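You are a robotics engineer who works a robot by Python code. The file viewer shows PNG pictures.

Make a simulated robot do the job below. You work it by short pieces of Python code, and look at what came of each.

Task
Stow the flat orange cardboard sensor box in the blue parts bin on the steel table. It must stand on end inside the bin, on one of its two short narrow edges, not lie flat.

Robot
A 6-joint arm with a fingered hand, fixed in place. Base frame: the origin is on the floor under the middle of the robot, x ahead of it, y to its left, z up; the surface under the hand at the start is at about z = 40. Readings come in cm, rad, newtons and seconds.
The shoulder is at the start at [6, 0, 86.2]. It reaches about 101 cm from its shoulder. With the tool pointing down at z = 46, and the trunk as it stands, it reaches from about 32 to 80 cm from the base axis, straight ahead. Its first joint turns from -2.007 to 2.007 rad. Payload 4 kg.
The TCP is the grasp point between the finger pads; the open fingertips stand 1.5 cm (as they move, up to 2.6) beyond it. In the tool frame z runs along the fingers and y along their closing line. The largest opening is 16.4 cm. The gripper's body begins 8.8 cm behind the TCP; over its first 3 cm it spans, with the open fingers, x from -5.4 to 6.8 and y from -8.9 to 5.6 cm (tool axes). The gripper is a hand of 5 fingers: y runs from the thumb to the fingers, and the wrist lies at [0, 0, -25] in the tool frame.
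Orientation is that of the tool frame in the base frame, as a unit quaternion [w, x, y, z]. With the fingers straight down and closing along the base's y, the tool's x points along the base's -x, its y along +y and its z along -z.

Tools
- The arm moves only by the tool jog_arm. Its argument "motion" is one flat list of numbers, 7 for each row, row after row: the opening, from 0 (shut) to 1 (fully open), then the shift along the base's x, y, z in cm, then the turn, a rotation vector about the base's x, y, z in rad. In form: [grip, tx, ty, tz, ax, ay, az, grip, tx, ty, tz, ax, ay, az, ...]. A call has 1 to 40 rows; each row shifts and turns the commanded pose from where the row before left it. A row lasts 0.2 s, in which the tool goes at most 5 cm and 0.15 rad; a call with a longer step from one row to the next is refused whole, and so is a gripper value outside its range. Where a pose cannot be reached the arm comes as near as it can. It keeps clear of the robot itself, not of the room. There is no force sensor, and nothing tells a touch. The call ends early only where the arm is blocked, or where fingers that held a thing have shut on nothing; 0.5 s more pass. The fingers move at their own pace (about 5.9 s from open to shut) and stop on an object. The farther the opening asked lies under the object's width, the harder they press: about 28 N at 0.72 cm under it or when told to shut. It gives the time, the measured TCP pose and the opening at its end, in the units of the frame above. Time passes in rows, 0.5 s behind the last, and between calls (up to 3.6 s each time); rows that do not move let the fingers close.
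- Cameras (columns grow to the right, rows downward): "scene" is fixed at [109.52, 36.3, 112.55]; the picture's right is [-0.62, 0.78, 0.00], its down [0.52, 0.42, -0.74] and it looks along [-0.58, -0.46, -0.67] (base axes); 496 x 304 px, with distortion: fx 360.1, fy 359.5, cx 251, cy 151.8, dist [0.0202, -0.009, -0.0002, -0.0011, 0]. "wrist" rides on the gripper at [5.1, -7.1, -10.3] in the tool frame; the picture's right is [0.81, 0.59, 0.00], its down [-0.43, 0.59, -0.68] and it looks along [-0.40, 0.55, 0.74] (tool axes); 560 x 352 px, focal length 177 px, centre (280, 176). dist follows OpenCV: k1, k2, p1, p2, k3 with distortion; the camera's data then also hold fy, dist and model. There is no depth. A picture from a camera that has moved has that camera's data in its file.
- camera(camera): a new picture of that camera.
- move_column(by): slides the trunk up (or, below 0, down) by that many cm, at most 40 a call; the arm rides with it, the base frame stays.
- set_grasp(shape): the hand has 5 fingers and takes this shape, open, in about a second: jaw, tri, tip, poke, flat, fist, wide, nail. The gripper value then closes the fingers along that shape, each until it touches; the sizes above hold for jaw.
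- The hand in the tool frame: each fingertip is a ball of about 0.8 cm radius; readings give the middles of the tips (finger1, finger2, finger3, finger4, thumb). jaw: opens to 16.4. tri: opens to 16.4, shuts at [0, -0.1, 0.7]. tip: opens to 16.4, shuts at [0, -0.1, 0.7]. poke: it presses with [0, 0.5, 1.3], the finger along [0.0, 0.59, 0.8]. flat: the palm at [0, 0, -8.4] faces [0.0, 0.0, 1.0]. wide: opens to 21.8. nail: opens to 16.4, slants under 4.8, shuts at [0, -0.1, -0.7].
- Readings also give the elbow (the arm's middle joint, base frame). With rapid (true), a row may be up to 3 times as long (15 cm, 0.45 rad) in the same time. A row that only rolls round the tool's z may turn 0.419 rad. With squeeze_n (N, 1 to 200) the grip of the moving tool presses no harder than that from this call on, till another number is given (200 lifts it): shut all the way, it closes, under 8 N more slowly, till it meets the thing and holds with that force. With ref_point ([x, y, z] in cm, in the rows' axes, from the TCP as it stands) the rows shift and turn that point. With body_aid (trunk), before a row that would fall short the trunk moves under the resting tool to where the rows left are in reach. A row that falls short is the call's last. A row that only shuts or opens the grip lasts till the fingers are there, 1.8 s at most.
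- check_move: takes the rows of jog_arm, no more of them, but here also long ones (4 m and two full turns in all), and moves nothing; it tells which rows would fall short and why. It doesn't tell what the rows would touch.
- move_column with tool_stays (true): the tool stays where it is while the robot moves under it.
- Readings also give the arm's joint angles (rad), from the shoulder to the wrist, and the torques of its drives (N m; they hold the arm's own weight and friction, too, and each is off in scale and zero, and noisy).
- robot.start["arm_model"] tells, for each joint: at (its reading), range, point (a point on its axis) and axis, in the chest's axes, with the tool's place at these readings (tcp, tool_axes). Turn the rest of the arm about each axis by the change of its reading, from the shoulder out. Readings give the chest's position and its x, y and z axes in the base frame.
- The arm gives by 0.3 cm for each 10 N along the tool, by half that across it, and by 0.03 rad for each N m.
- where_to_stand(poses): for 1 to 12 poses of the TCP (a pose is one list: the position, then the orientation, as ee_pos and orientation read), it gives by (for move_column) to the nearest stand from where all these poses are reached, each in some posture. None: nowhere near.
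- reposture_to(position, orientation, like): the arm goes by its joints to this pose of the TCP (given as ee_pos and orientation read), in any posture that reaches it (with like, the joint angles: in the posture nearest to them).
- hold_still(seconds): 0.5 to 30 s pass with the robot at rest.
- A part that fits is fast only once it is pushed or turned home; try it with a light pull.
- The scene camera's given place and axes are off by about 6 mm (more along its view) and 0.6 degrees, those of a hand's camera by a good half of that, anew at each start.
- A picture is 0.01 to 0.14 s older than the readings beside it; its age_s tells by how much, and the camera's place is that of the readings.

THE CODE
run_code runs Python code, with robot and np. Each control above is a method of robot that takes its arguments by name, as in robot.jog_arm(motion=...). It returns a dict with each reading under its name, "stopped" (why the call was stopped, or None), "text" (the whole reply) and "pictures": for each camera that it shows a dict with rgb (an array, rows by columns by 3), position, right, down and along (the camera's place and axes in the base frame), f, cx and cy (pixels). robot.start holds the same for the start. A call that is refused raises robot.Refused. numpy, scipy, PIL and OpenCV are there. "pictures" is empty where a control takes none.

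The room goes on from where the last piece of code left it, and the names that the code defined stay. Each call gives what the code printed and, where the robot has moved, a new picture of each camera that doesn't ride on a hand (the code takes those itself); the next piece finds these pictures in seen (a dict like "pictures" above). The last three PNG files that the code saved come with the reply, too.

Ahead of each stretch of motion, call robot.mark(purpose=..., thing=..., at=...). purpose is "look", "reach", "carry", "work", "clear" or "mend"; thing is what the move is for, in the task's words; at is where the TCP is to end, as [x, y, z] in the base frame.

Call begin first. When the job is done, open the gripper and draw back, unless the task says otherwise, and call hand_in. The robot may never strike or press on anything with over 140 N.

Request:
begin()

```text
The code runs in /workdir/runs/start0.
t: 0.0
ee_pos: [37.31, -32.47, 67.42]
orientation: [0.0, 0.0, 1.0, 0.0]
finger_gap: 16.41
shape: jaw
fingertips: [[8.44, -2.82, 0.66], [5.34, 7.29, 0.68], [-5.25, 7.28, 0.74], [-8.56, -2.85, 0.73], [-0.04, -9.0, 0.67]]
joint angles: [0.805, 0.297, 0.0, 2.073, 0.0, 0.771, -2.375]
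joint torques: [0.95, -16.49, -0.72, -8.63, 0.14, -0.1, 0.11]
elbow: [15.78, -10.36, 118.62]
trunk travel left (down, up): [-39.0, 60.0]
chest position: [0.1, 0.03, 86.18]
chest axes: [[1.0, -0.0002, -0.0007], [0.0002, 1.0, 0.0003], [0.0007, -0.0003, 1.0]]
at 0 s; pictures: scene
```

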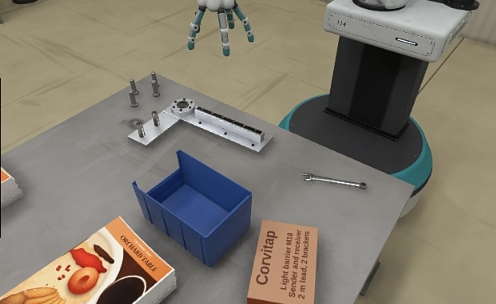

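```python
from PIL import Image
import cv2, json
print({k:v for k,v in robot.start.items() if k not in ('pictures','text')})
s=robot.camera(camera='scene')['pictures']['scene']
w=robot.camera(camera='wrist')['pictures']['wrist']
print({k:v for k,v in s.items() if k!='rgb'});print({k:v for k,v in w.items() if k!='rgb'})
def save(p,name,sc=3,crop=None):
    im=Image.fromarray(np.asarray(p['rgb']).astype(np.uint8))
    if crop: im=im.crop(crop)
    im.resize((im.width*sc,im.height*sc),Image.BICUBIC).save(name)
save(s,'s0.png');save(w,'w0.png')
s0=s;w0=w
```

```text
{'stopped': None, 't': 0.0, 'ee_pos': [37.31, -32.47, 67.42], 'orientation': [0.0, 0.0, 1.0, 0.0], 'finger_gap': 16.41, 'shape': 'jaw', 'fingertips': [[8.44, -2.82, 0.66], [5.34, 7.29, 0.68], [-5.25, 7.28, 0.74], [-8.56, -2.85, 0.73], [-0.04, -9.0, 0.67]], 'joint angles': [0.805, 0.297, 0.0, 2.073, 0.0, 0.771, -2.375], 'joint torques': [0.95, -16.49, -0.72, -8.63, 0.14, -0.1, 0.11], 'elbow': [15.78, -10.36, 118.62], 'trunk travel left (down, up)': [-39.0, 60.0], 'chest position': [0.1, 0.03, 86.18], 'chest axes': [[1.0, -0.0002, -0.0007], [0.0002, 1.0, 0.0003], [0.0007, -0.0003, 1.0]], 'arm_model': {'at': [0.80442, 0.29688, 0.0, 2.07363, -0.00017, 0.77109, -2.37487], 'range': [[-1.95477, 1.95477], [-0.31416, 2.70526], [0.0, 0.0], [0.03491, 2.56563], [-2.86234, 2.86234], [-1.41372, 1.41372], [-3.00197, 3.00197]], 'point': [[5.94, 0.02, -9.96], [5.94, 0.02, 0.04], [8.08, -2.2, 10.16], [15.65, -10.09, 32.64], [23.85, -18.59, 26.09], [37.15, -32.4, 6.39], [37.16, -32.4, -0.61]], 'axis': [[0.0007, -0.0003, -1.0], [0.7204, 0.6936, 0.0003], [0.0, 0.0, 0.0], [0.7204, 0.6936, 0.0003], [0.4839, -0.5022, -0.7167], [0.7203, 0.6936, 0.0003], [0.0007, -0.0004, -1.0]], 'slides': [False, False, False, False, False, False, False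], 'tcp': [37.17, -32.41, -18.61], 'tool_axes': [[-1.0, 0.0001, -0.0007], [0.0001, 1.0, -0.0004], [0.0007, -0.0004, -1.0]]}}
{'position': array([109.52,  36.3 , 112.55]), 'right': array([-0.6216,  0.7834,  0.    ]), 'down': array([ 0.5245,  0.4162, -0.7428]), 'along': array([-0.5819, -0.4617, -0.6695]), 'f': 360.1, 'cx': 251.0, 'cy': 151.8, 'fy': 359.5, 'dist': array([ 0.0202, -0.009 , -0.0002, -0.0011,  0.    ]), 'model': 'radial', 'age_s': 0.046}
{'position': array([ 32.19, -39.35,  77.74]), 'right': array([-0.8078,  0.5894, -0.0012]), 'down': array([0.4329, 0.5946, 0.6775]), 'along': array([ 0.4   ,  0.5469, -0.7355]), 'f': 177.0, 'cx': 280.0, 'cy': 176.0, 'age_s': 0.049}
at 0 s; pictures: s0.png, w0.png
```

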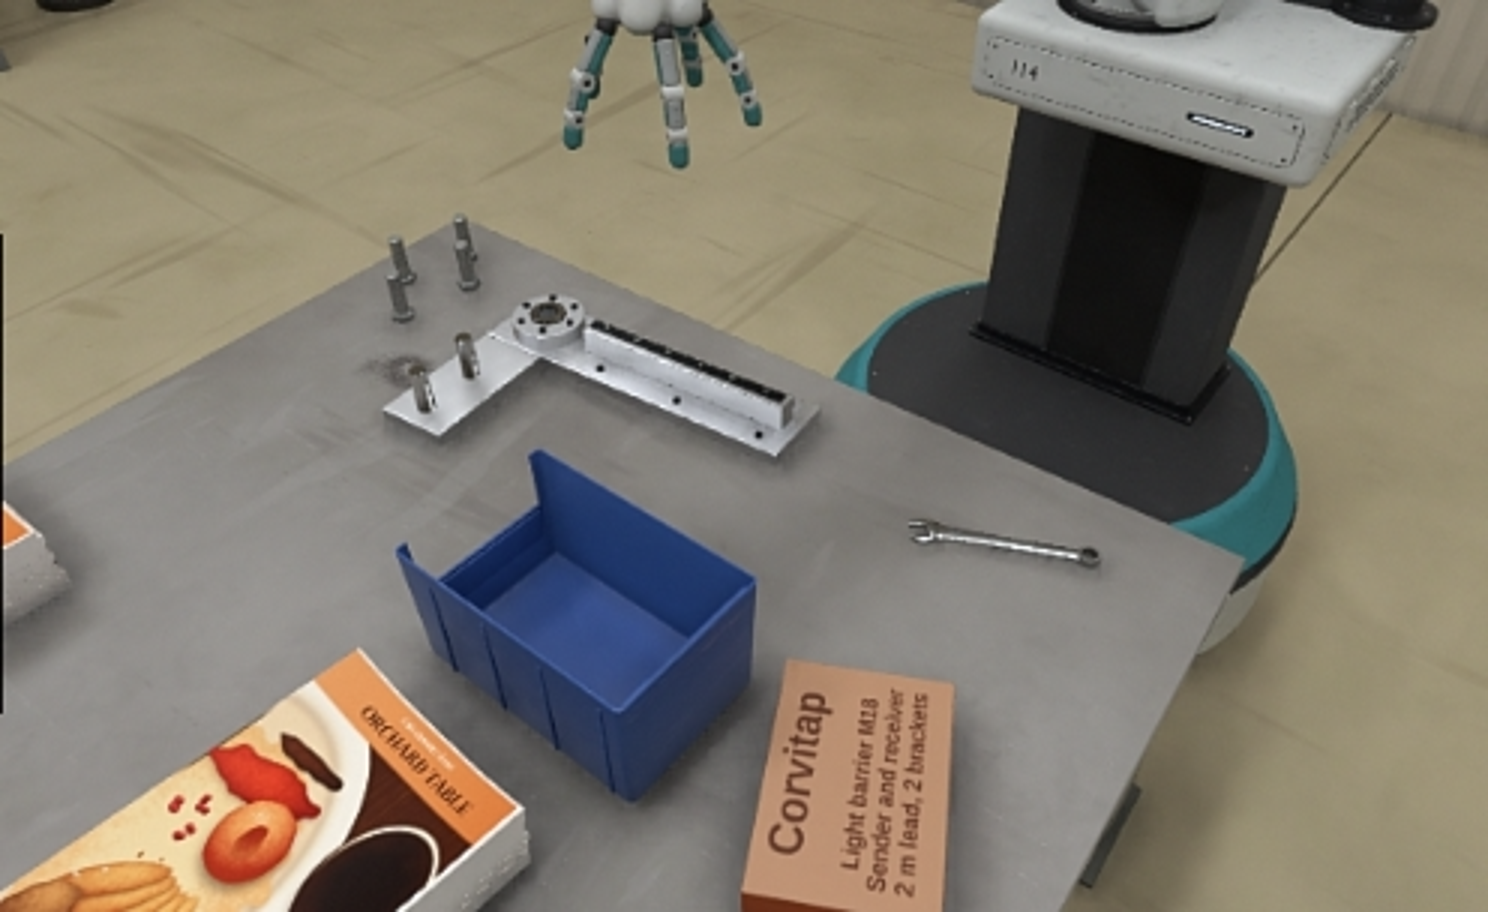

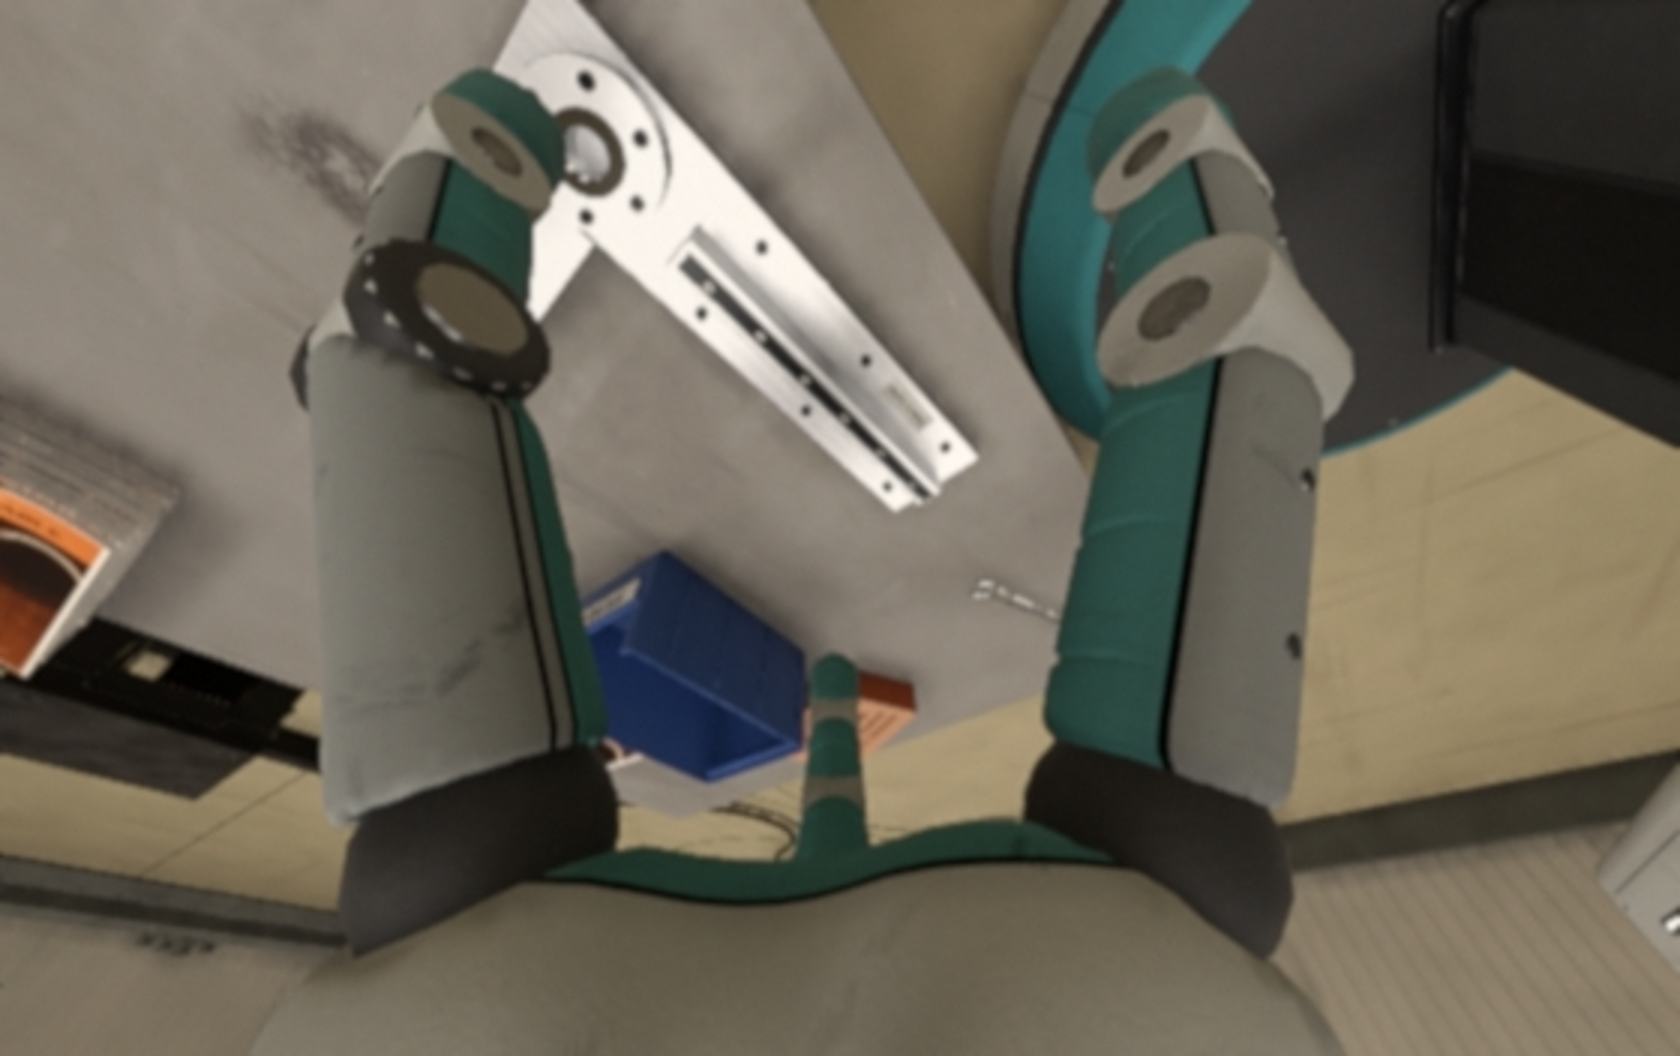

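```python
np.set_printoptions(precision=2,suppress=True,linewidth=150)
def ray(p,u,v):
    K=np.array([[p['f'],0,p['cx']],[0,p.get('fy',p['f']),p['cy']],[0,0,1.]])
    x,y=cv2.undistortPoints(np.array([[[u,v]]],float),K,np.array(p.get('dist',np.zeros(5)),float))[0,0]
    d=x*np.array(p['right'])+y*np.array(p['down'])+np.array(p['along'])
    return np.array(p['position'],float),d/np.linalg.norm(d)
def onz(p,u,v,z):
    o,d=ray(p,u,v);return o+d*(z-o[2])/d[2]
def proj(p,P):
    P=np.atleast_2d(P)-np.array(p['position'])
    c=P@np.array([p['right'],p['down'],p['along']]).T
    K=np.array([[p['f'],0,p['cx']],[0,p.get('fy',p['f']),p['cy']],[0,0,1.]])
    return cv2.projectPoints(c.astype(float),np.zeros(3),np.zeros(3),K,np.array(p.get('dist',np.zeros(5)),float))[0][:,0]
def tri(*obs):
    A=np.zeros((3,3));b=np.zeros(3);R=[ray(*o) for o in obs]
    for o,d in R:
        M=np.eye(3)-np.outer(d,d);A+=M;b+=M@o
    P=np.linalg.solve(A,b)
    return P,[round(float(np.linalg.norm(np.cross(P-o,d))),2) for o,d in R]
def q(u,v,sc=3,o=(0,0)): return ((u+.5)/sc-.5+o[0],(v+.5)/sc-.5+o[1])
for n,a,b in [('plate corner',(777,453),(897,511)),('plate c2',(821,402),(978,458)),('hole',(758,434),(887,486)),('hole2',(676,400),(806,411)),('hole3',(600,369),(701,313)),('wrench',(922,531),(983,590)),('box corner',(954,683),(915,709)),('bin far top',(755,578),(802,745)),('bin near top',(621,714),(708,778)),('bin tip',(536,451),(626,652))]:
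    print(n,*tri((s0,*q(*a)),(w0,*q(*b))))
for z in (43,44,45,46):
    print(z,[onz(s0,*q(*a),z) for a in [(788,659),(954,683),(742,893),(945,911)]])
print([onz(s0,*q(*a),40) for a in [(633,802),(751,686),(452,672),(553,553),(1245,558),(474,220),(1062,911),(530,865)]])
save(s0,'a.png',8,(230,200,340,304));save(s0,'b.png',8,(120,135,270,280));save(w0,'c.png',8,(180,170,330,290))
```

```text
plate corner [ 46.32 -11.2   41.69] [0.2, 0.2]
plate c2 [ 37.72 -12.27  42.03] [0.36, 0.36]
hole [ 45.43 -14.28  41.92] [0.19, 0.19]
hole2 [ 46.5  -24.13  42.05] [0.1, 0.1]
hole3 [ 47.56 -34.01  42.04] [0.08, 0.08]
wrench [45.36  4.99 40.22] [0.26, 0.26]
box corner [61.11 16.95 43.79] [0.49, 0.49]
bin far top [67.67  2.78 51.94] [0.33, 0.33]
bin near top [82.3   3.14 51.66] [0.23, 0.23]
bin tip [ 68.16 -19.85  52.53] [0.11, 0.11]
43 [array([66.27,  5.45, 43.  ]), array([60.07, 16.97, 43.  ]), array([83.45, 14.62, 43.  ]), array([76.13, 25.77, 43.  ])]
44 [array([66.9 ,  5.89, 44.  ]), array([60.79, 17.25, 44.  ]), array([83.82, 14.93, 44.  ]), array([76.61, 25.92, 44.  ])]
45 [array([67.52,  6.33, 45.  ]), array([61.5 , 17.53, 45.  ]), array([84.2 , 15.24, 45.  ]), array([77.09, 26.08, 45.  ])]
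46 [array([68.14,  6.78, 46.  ]), array([62.21, 17.81, 46.  ]), array([84.57, 15.55, 46.  ]), array([77.57, 26.23, 46.  ])]
[array([81.94,  3.02, 40.  ]), array([68.43,  3.4 , 40.  ]), array([ 82.53, -16.68,  40.  ]), array([ 68.17, -19.89,  40.  ]), array([29.59, 29.69, 40.  ]), array([ 32.85, -71.71,  40.  ]), array([69.72, 31.56, 40.  ]), array([90.  ,  0.69, 40.  ])]
at 0 s; pictures: a.png, b.png, c.png
```

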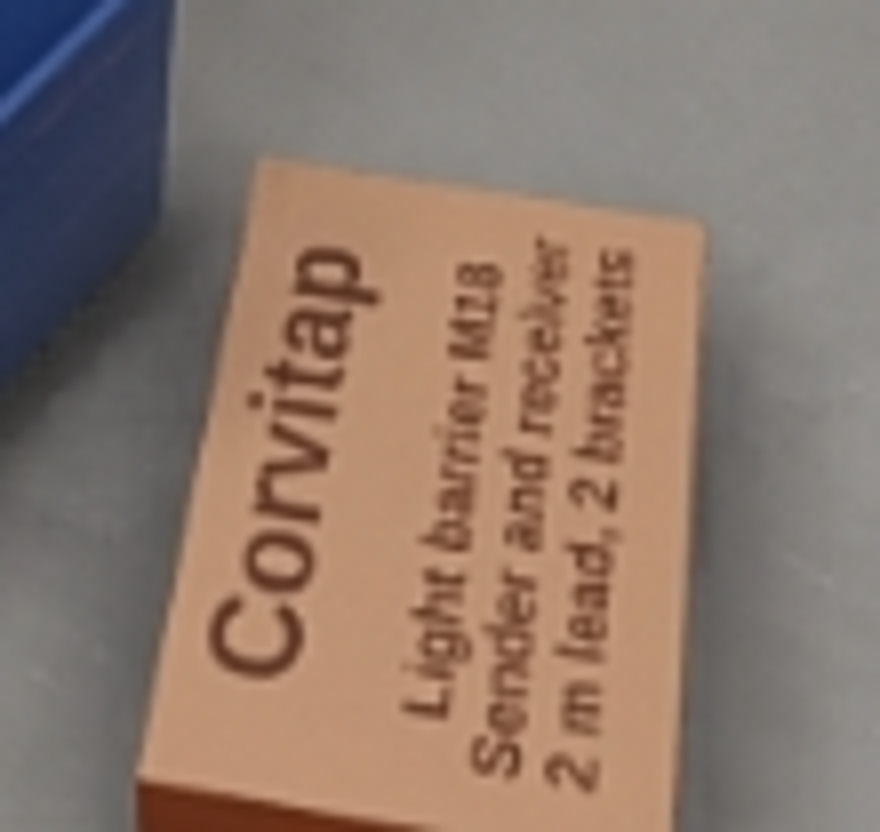

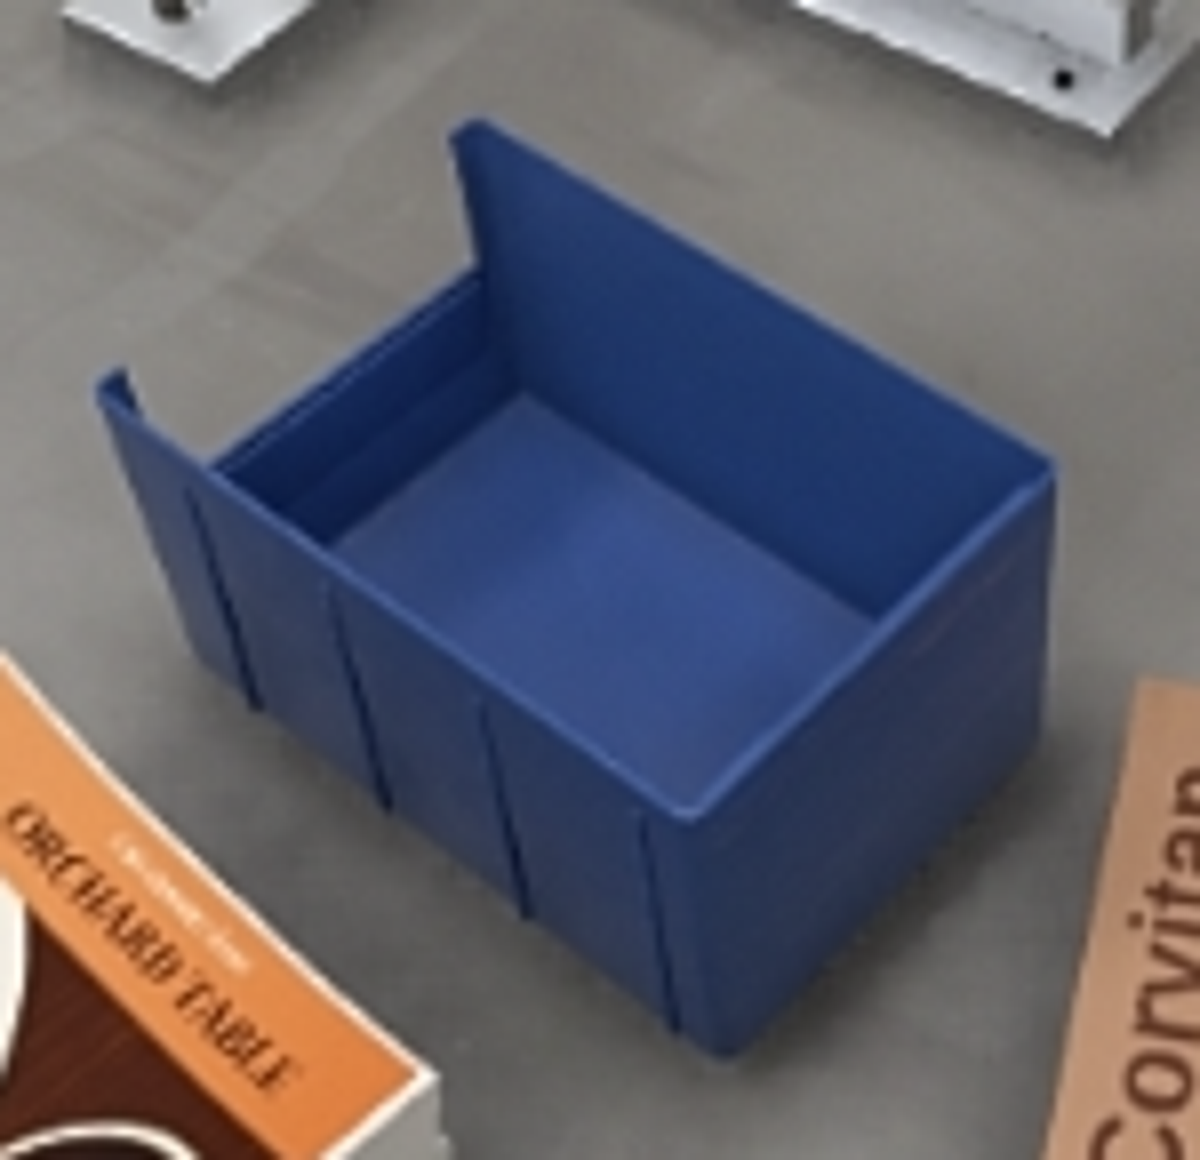

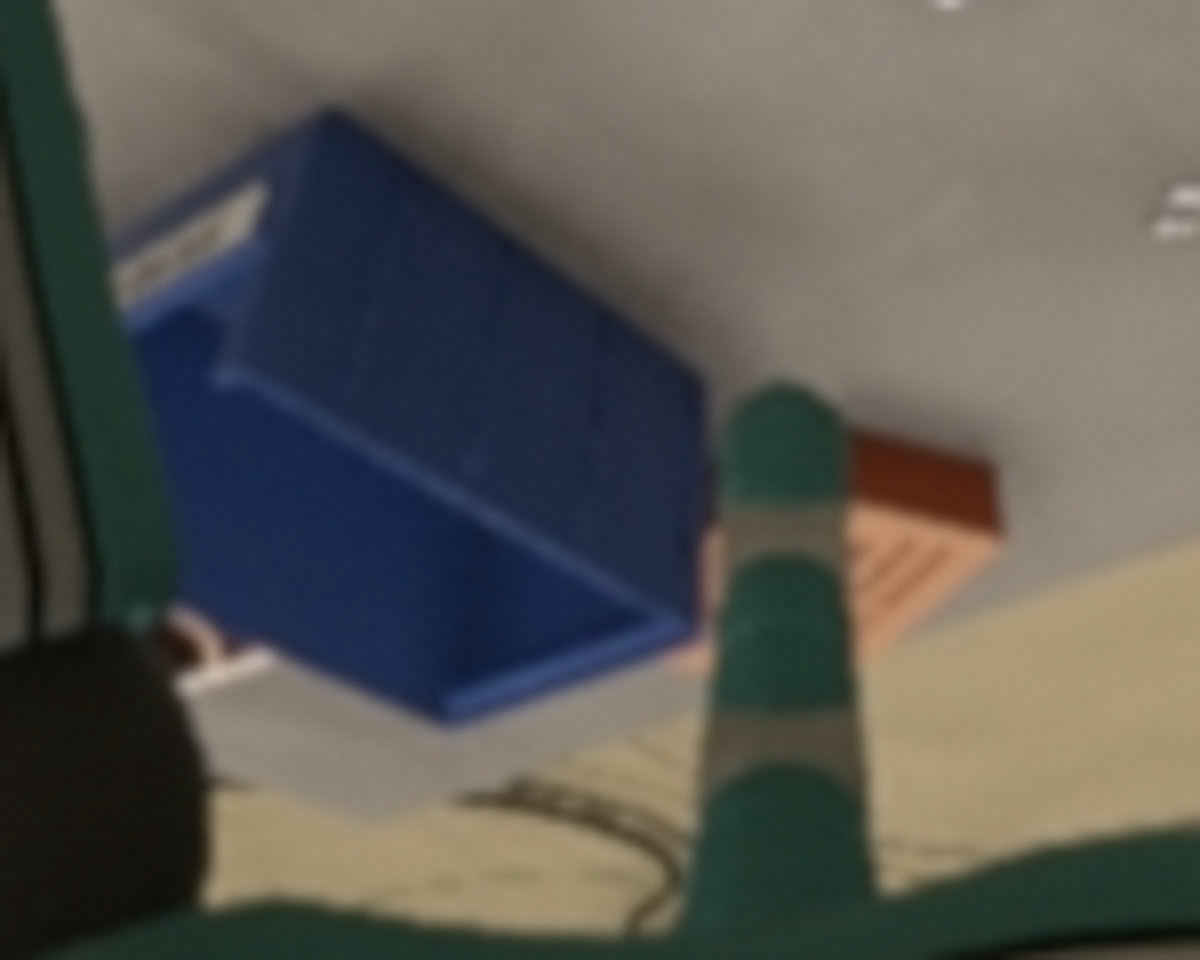

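```python
from scipy.spatial.transform import Rotation as Ro, Slerp
from scipy.optimize import least_squares
def q2R(o): return Ro.from_quat([o[1],o[2],o[3],o[0]])
def R2q(R): x,y,z,w=R.as_quat(); return [float(w),float(x),float(y),float(z)]
R0=q2R([0,0,1,0])
def ori(yaw,pitch=0,roll=0):  # degrees; pitch>0: fingers swing away from the robot
    return Ro.from_euler('z',yaw,degrees=True)*Ro.from_euler('y',-pitch,degrees=True)*Ro.from_euler('z',roll,degrees=True)*R0
AM=robot.start['arm_model']
def fk(qs,chest=(0.1,0.03,86.18)):
    p=np.array(AM['tcp']);R=Ro.from_matrix(np.array(AM['tool_axes']).T)
    for i in range(6,-1,-1):
        r=Ro.from_rotvec(np.array(AM['axis'][i])*(qs[i]-AM['at'][i]));c=np.array(AM['point'][i])
        p=r.apply(p-c)+c;R=r*R
    return p+np.array(chest),R
def ik(p,R,q0,chest=(0.1,0.03,86.18)):
    f=lambda x:np.r_[fk(x,chest)[0]-p,30*(fk(x,chest)[1]*R.inv()).as_rotvec(),x[2]]
    r=least_squares(f,q0);return r.x,round(r.cost,4)
qq=np.array(AM['at'])
poses=[([74.7,18.2,55],ori(28)),([74.7,18.2,43.8],ori(28)),([76,19,56],ori(15,90)),([76,19,52.7],ori(15,90)),([77,19,64],ori(15,0,-90)),([77,19,56],ori(15,0,-90)),([77,19,72],ori(15,0,-90)),([75,-8,72],ori(0,0,-90)),([75,-8,56],ori(0,0,-90))]
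for p,R in poses:
    qq,c=ik(np.array(p),R,qq);print(p,qq,c)
print(robot.where_to_stand(poses=[list(map(float,p))+R2q(R) for p,R in poses])['text'])
# what the wrist camera would see along the way in
Rs=q2R(robot.start['orientation'])
camT=Rs.inv().apply(w0['position']-np.array(robot.start['ee_pos']));camA={k:Rs.inv().apply(w0[k]) for k in ('right','down','along')}
def vcam(p,R): return dict(position=np.array(p)+R.apply(camT),f=177.,cx=280.,cy=176.,**{k:R.apply(v) for k,v in camA.items()})
BX=np.array([[66.9,5.9,44],[60.8,17.25,44],[77.7,26.3,44],[83.8,14.9,44]])
for p,y in [([58,-4.5,65],16),([62,1,64],19),([66,6.5,62],22),([74.7,18.2,54],28)]:
    print(p,proj(vcam(p,ori(y)),BX).round().tolist())
```

```text
[74.7, 18.2, 55] [-0.26  1.17 -0.    0.92  0.    1.05 -1.8 ] 0.0
[74.7, 18.2, 43.8] [-0.26  1.4   0.    0.77  0.    0.97 -1.8 ] 0.0
[76, 19, 56] [-0.27  1.23 -0.    1.69  0.   -1.34 -1.57] 0.0
[76, 19, 52.7] [-0.27  1.32  0.    1.61  0.   -1.36 -1.57] 0.0
[77, 19, 64] [-0.26  1.14  0.    0.73  3.14 -1.27 -3.14] 0.0
[77, 19, 56] [-0.26  1.26  0.    0.72  3.14 -1.17 -3.14] 0.0
[77, 19, 72] [-0.26  1.08 -0.    0.65  3.14 -1.41 -3.14] 0.0
[75, -8, 72] [ 0.12  0.88 -0.    1.    3.14 -1.26 -3.26] 0.0
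[75, -8, 56] [ 0.12  1.09  0.    1.04  3.14 -1.01 -3.26] 0.0
by: None
[58, -4.5, 65] [[257.0, 150.0], [300.0, 179.0], [253.0, 214.0], [214.0, 195.0]]
[62, 1, 64] [[262.0, 123.0], [307.0, 162.0], [252.0, 202.0], [208.0, 177.0]]
[66, 6.5, 62] [[273.0, 88.0], [321.0, 143.0], [252.0, 190.0], [203.0, 157.0]]
[74.7, 18.2, 54] [[369.0, -83.0], [408.0, 86.0], [267.0, 168.0], [193.0, 95.0]]
at 0 s; pictures: scene
```

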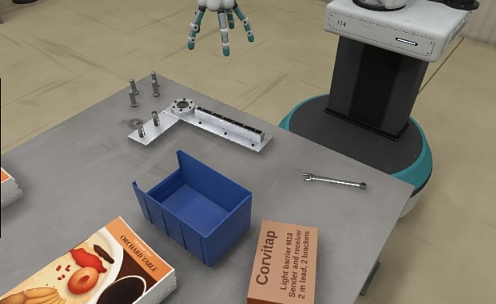

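```python
for p,R in poses:
    print(p,robot.where_to_stand(poses=[list(map(float,p))+R2q(R)])['text'])
def longrows(p0,Ra,L):
    m=[]
    for p,R in L:
        m+=[1.0,*(np.array(p,float)-p0),*(R*Ra.inv()).as_rotvec()];p0=np.array(p,float);Ra=R
    return [float(x) for x in m]
print(robot.check_move(motion=longrows(np.array(robot.start['ee_pos']),Rs,poses))['text'])
```

```text
[74.7, 18.2, 55] by: 0.0
[74.7, 18.2, 43.8] by: -10.0
[76, 19, 56] by: 0.0
[76, 19, 52.7] by: 0.0
[77, 19, 64] by: None
[77, 19, 56] by: None
[77, 19, 72] by: None
[75, -8, 72] by: 10.0
[75, -8, 56] by: 0.0
would fall short: row 3, 4, 5, 6, 7, 8, 9 (row 3: the arm can't take that pose from this posture; short by 7.9 cm and 1.012 rad; another posture of the arm reaches the last pose; with body_aid the robot looks for a place from which the rows are in reach)
fingertips at the last pose, as now bent (base frame): [[72.1, 0.5, 55.4], [82.2, -2.7, 55.4], [82.2, -13.3, 55.4], [72.1, -16.5, 55.4], [65.9, -8.0, 55.4]]
at 0 s; pictures: scene
```

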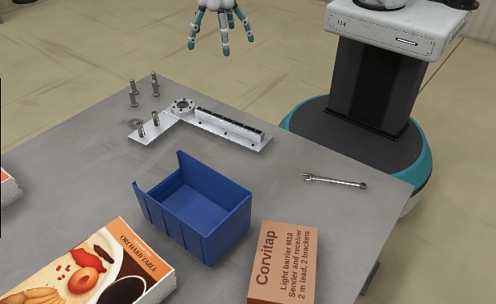

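```python
SH=np.array([6.04,0.05])
def pol(r,az,z): return [SH[0]+r*np.cos(np.radians(az)),SH[1]+r*np.sin(np.radians(az)),z]
az=15.0
for r in (69,70.5,72):
    L=[([74.7,18.2,55],ori(28)),([74.7,18.2,43.8],ori(28)),(pol(71,az,50),ori(az,15)),(pol(r,az,56),ori(az,50)),(pol(r,az,56),ori(az,90)),(pol(r,az,52.5),ori(az,90)),
       (pol(r-4,az,55),ori(az,80)),(pol(r-3,az,66),ori(az,30)),(pol(r+1,az,63),ori(az,0,-90)),(pol(r+1.8,az,56),ori(az,0,-90)),(pol(70,az,71),ori(az,0,-90)),([75,-8,71],ori(0,0,-90)),([75,-8,56],ori(0,0,-90))]
    print(r,robot.check_move(motion=longrows(np.array(robot.start['ee_pos']),Rs,L))['text'])
```

```text
69 would fall short: row 6 (row 6: joint 5 at its end (1 is at the shoulder); short by 3.4 cm and 0.0 rad; another posture of the arm reaches the last pose; with body_aid the robot looks for a place from which the rows are in reach)
fingertips at the last pose, as now bent (base frame): [[72.1, 0.5, 55.4], [82.2, -2.7, 55.4], [82.2, -13.3, 55.4], [72.1, -16.5, 55.4], [65.9, -8.0, 55.4]]
70.5 every row is in reach
fingertips at the last pose, as now bent (base frame): [[72.1, 0.5, 55.4], [82.2, -2.7, 55.4], [82.2, -13.3, 55.4], [72.1, -16.5, 55.4], [65.9, -8.0, 55.4]]
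72 every row is in reach
fingertips at the last pose, as now bent (base frame): [[72.1, 0.6, 55.4], [82.2, -2.6, 55.4], [82.2, -13.2, 55.4], [72.1, -16.4, 55.4], [65.9, -7.9, 55.4]]
at 0 s; pictures: scene
```

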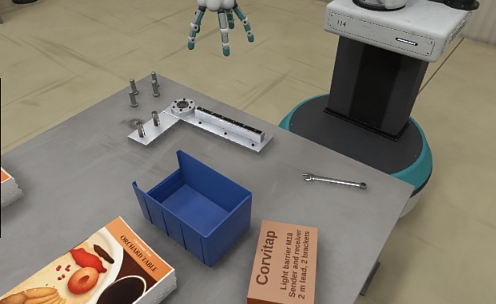

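```python
from scipy.interpolate import PchipInterpolator, CubicSpline
from scipy.spatial.transform import RotationSpline
cur=dict(p=np.array(robot.start['ee_pos']),R=Rs,g=1.0)
def plan(f,lin=4.0,ang=0.12,nmin=3):
    # f(u)->(p,R,g), u in 0..1 ; eased rows within the step limits
    U=np.linspace(0,1,301);S=[f(u) for u in U]
    c=np.r_[0,np.cumsum([max(np.linalg.norm(b[0]-a[0])/lin,(b[1]*a[1].inv()).magnitude()/ang)+1e-9 for a,b in zip(S,S[1:])])]
    n=max(nmin,int(np.ceil(c[-1]+2)))
    v=np.minimum(1,np.minimum(np.arange(1,n+1),np.arange(n,0,-1))/3.);t=np.cumsum(v)/v.sum()*c[-1]
    return [f(u) for u in np.interp(t,c,U)]
def rows(P):
    m=[];p,R=cur['p'],cur['R']
    for p1,R1,g in P:
        m+=[np.clip(g,0,1),*(p1-p),*(R1*R.inv()).as_rotvec()];p,R=p1,R1
    return [float(x) for x in m]
def line(p,R=None,g=None):
    p0,Ra,g0=cur['p'].copy(),cur['R'],cur['g'];R=Ra if R is None else R;g=g0 if g is None else g
    rv=(R*Ra.inv()).as_rotvec();p=np.array(p,float)
    return lambda u:(p0+u*(p-p0),Ro.from_rotvec(rv*u)*Ra,g)
def run(P,**k):
    global last
    last=robot.jog_arm(motion=rows(P),**k)
    cur.update(p=P[-1][0],R=P[-1][1],g=P[-1][2])
    print(last['text']);print('err',np.array(last['ee_pos'])-cur['p'],np.degrees((q2R(last['orientation'])*cur['R'].inv()).as_rotvec()))
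    return last
def look(n):
    s=robot.camera(camera='scene')['pictures']['scene'];w=robot.camera(camera='wrist')['pictures']['wrist']
    save(s,f's{n}.png');save(w,f'w{n}.png');return s,w
robot.mark(purpose='reach',thing='orange sensor box',at=[74.7,18.2,43.8])
print(robot.set_grasp(shape='tri')['text'])
r1=run(plan(line([66,6.5,62],ori(22))))
s1,w1=look(1)
```

```text
t: 0.9
ee_pos: [37.37, -32.38, 67.55]
orientation: [-0.001, 0.0, 1.0, 0.0]
finger_gap: 16.41
shape: tri
fingertips: [[11.08, -3.58, -1.03], [5.34, 7.29, 0.68], [-5.25, 7.28, 0.74], [-11.09, -3.59, -1.03], [-0.04, -9.0, 0.67]]
joint angles: [0.803, 0.298, 0.0, 2.072, 0.0, 0.773, -2.374]
joint torques: [1.08, -16.68, -0.46, -8.52, 0.11, -0.16, 0.07]
elbow: [15.78, -10.49, 118.74]
trunk travel left (down, up): [-39.0, 60.0]
chest position: [0.1, 0.03, 86.18]
chest axes: [[1.0, 0.0, -0.0008], [0.0, 1.0, 0.0003], [0.0008, -0.0003, 1.0]]
t: 4.9
ee_pos: [65.81, 6.54, 61.94]
orientation: [0.001, -0.188, 0.982, 0.001]
finger_gap: 16.37
shape: tri
fingertips: [[11.31, -3.68, -1.07], [5.34, 7.29, 0.68], [-5.25, 7.28, 0.74], [-11.33, -3.71, -1.15], [-0.04, -9.0, 0.67]]
joint angles: [-0.108, 0.728, 0.0, 1.534, 0.003, 0.876, -1.845]
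joint torques: [1.28, -24.27, -0.66, -8.95, 0.13, -0.14, 0.08]
elbow: [32.13, 2.87, 110.2]
joints allow a turn about the tool's z of: [4.712, -1.047]
trunk travel left (down, up): [-39.0, 60.0]
chest position: [0.1, 0.03, 86.22]
chest axes: [[1.0, 0.0, -0.0019], [0.0, 1.0, -0.0011], [0.0019, 0.0011, 1.0]]
err [-0.19  0.04 -0.06] [ 0.13 -0.09 -0.32]
at 5 s; pictures: scene, s1.png, w1.png
```

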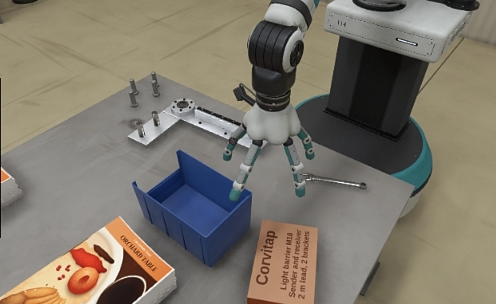

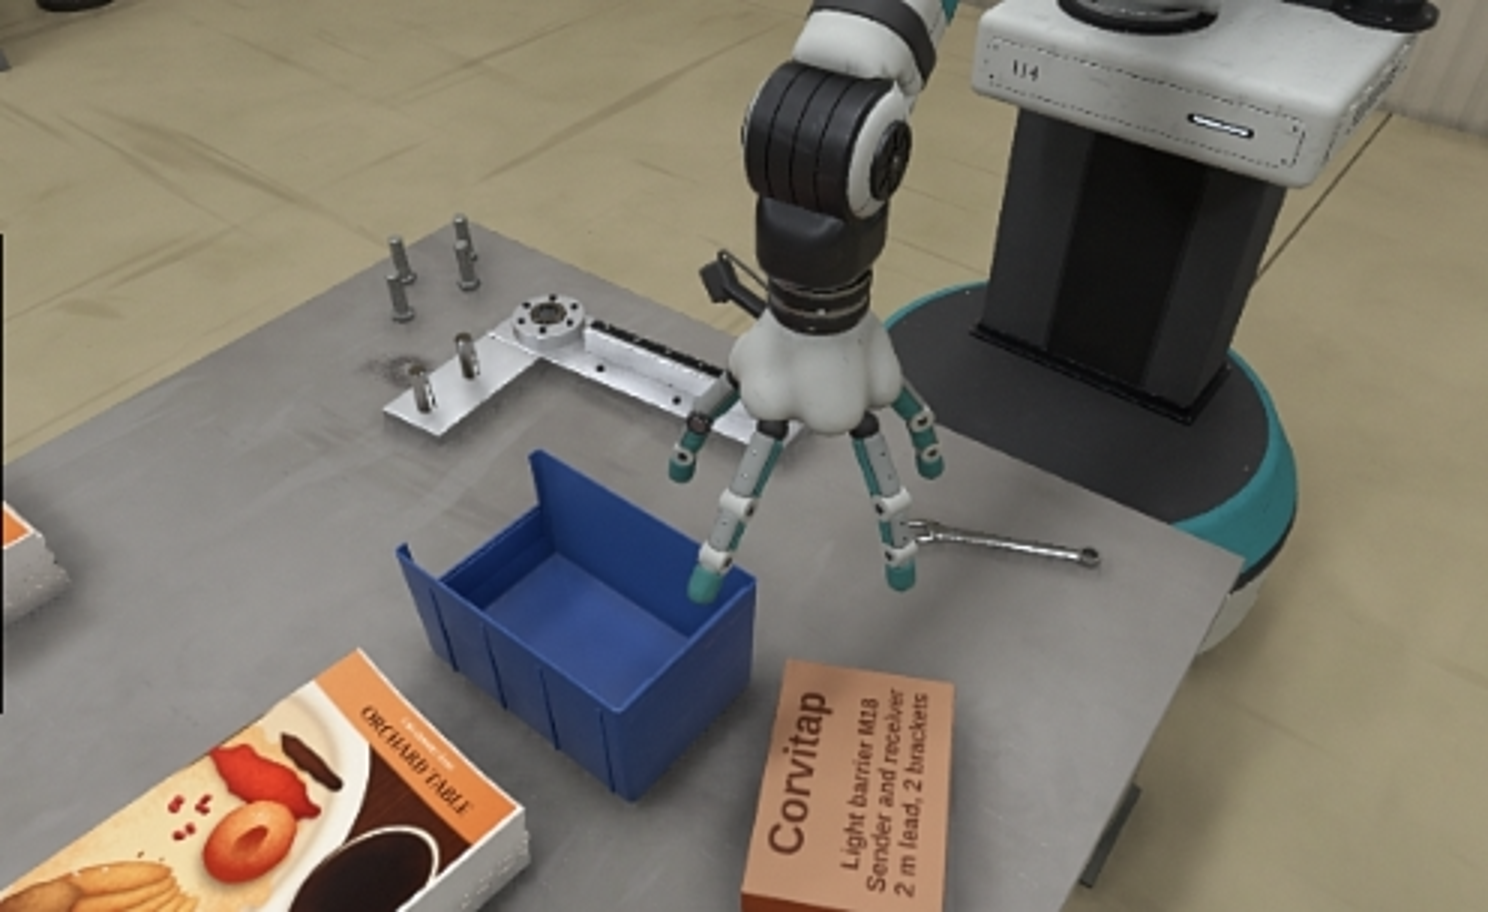

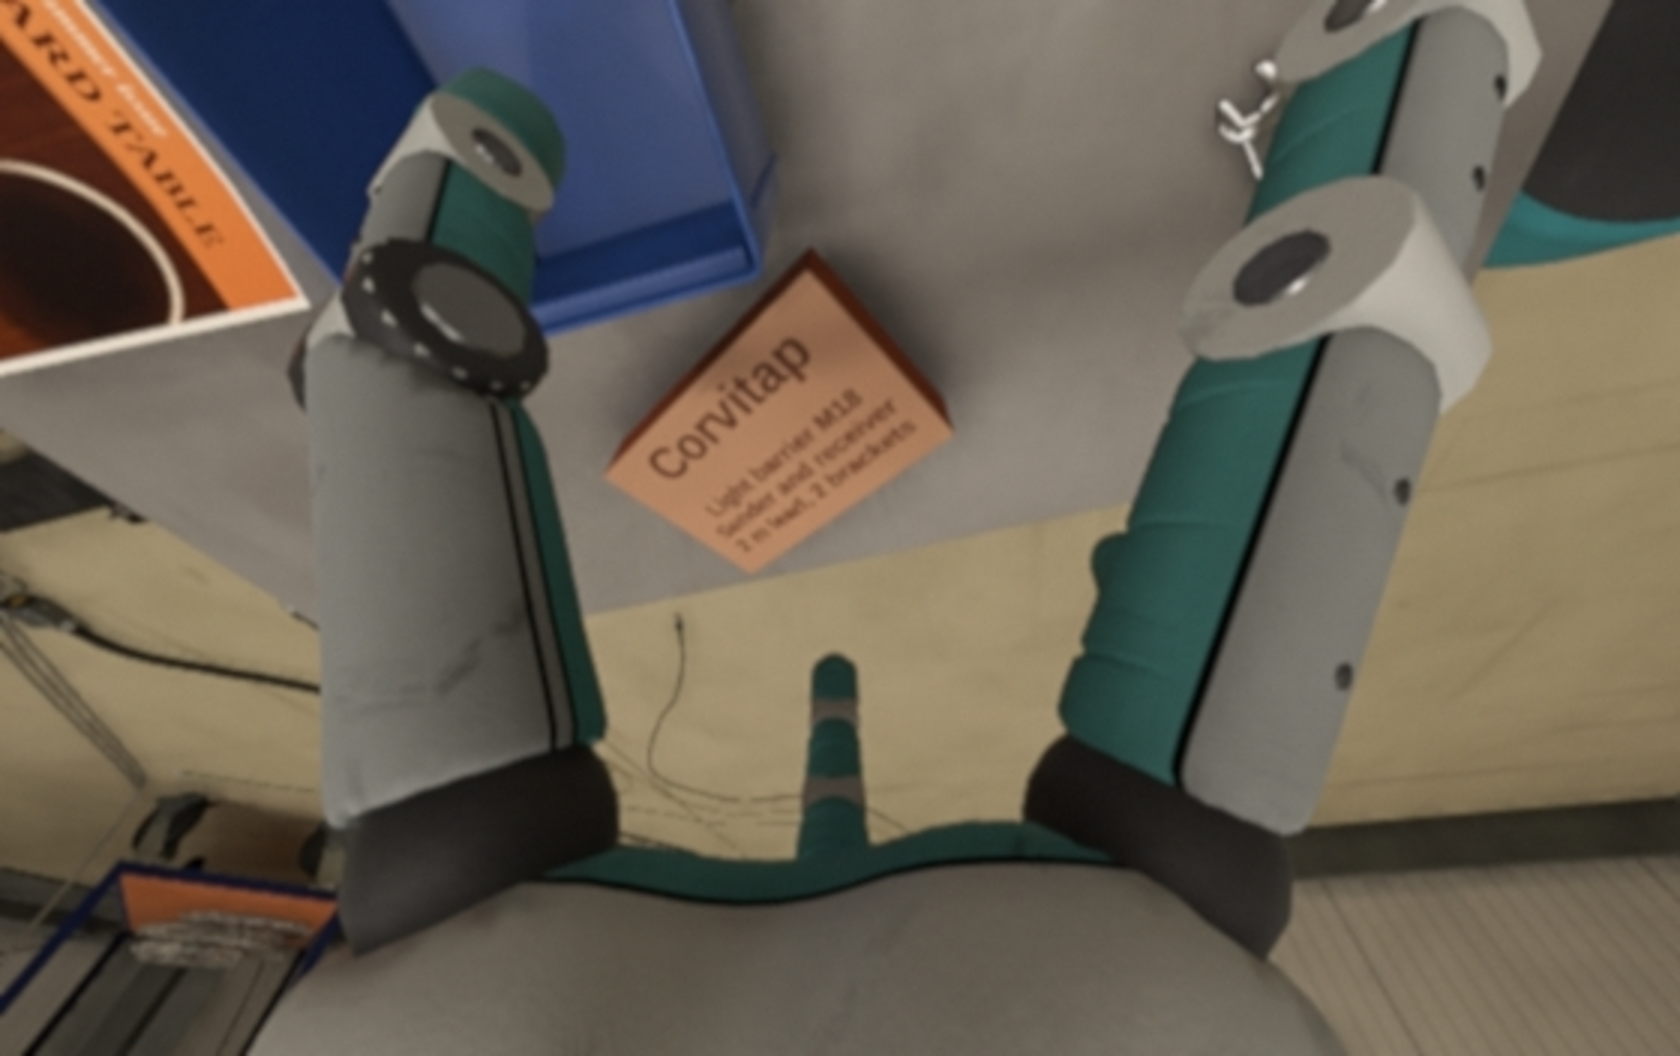

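```python
oa=(230,200)
for n,a,b in [('A',q(258,156,8,oa),q(807,267)),('B',q(708,221,8,oa),q(954,431)),('C',q(136,776,8,oa),q(603,475)),('binTop',q(1056,460,8,(120,135)),q(762,277)),('binBot',q(1040,745,8,(120,135)),q(777,152)),('book',q(438,1075,8,(120,135)),q(310,304))]:
    print(n,*tri((s0,*a),(w1,*b)))
save(w1,'a.png',8,(190,70,330,200))
def tips(r): return np.array(r['ee_pos'])+q2R(r['orientation']).apply(np.array(r['fingertips']))
def overlay(p,name,pts=(),edges=(),sc=4,crop=None,rad=0.8):
    im=Image.fromarray(np.asarray(p['rgb']).astype(np.uint8));o=np.zeros(2)
    if crop: im=im.crop(crop);o=np.array(crop[:2])
    a=np.array(im.resize((im.width*sc,im.height*sc),Image.BICUBIC))
    T=lambda P:tuple(int(round(x)) for x in (proj(p,P)[0]-o+.5)*sc-.5)
    for P in pts:
        d=(P-p['position'])@p['along'];cv2.circle(a,T(P),max(2,int(rad*p['f']/d*sc)),(255,0,0),1,cv2.LINE_AA)
    for P,Q in edges: cv2.line(a,T(P),T(Q),(0,255,0),1,cv2.LINE_AA)
    Image.fromarray(a).save(name)
overlay(s1,'b.png',tips(r1),sc=10,crop=(210,120,330,210))
overlay(s0,'c.png',tips(robot.start),sc=10,crop=(175,0,270,70))
print(proj(w1,tips(r1))*3+1)
```

```text
A [67.26  5.86 44.43] [0.11, 0.11]
B [61.11 17.27 44.24] [0.24, 0.24]
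C [83.93 14.82 44.35] [0.07, 0.07]
binTop [67.87  3.43 52.75] [0.01, 0.01]
binBot [67.72  2.04 38.33] [0.51, 0.51]
book [89.52  0.97 47.36] [0.06, 0.06]
[[1443.72  -75.66]
 [1128.57  558.77]
 [ 840.91  671.84]
 [ 440.58  626.13]
 [ 528.83  147.07]]
at 5 s; pictures: a.png, b.png, c.png
```

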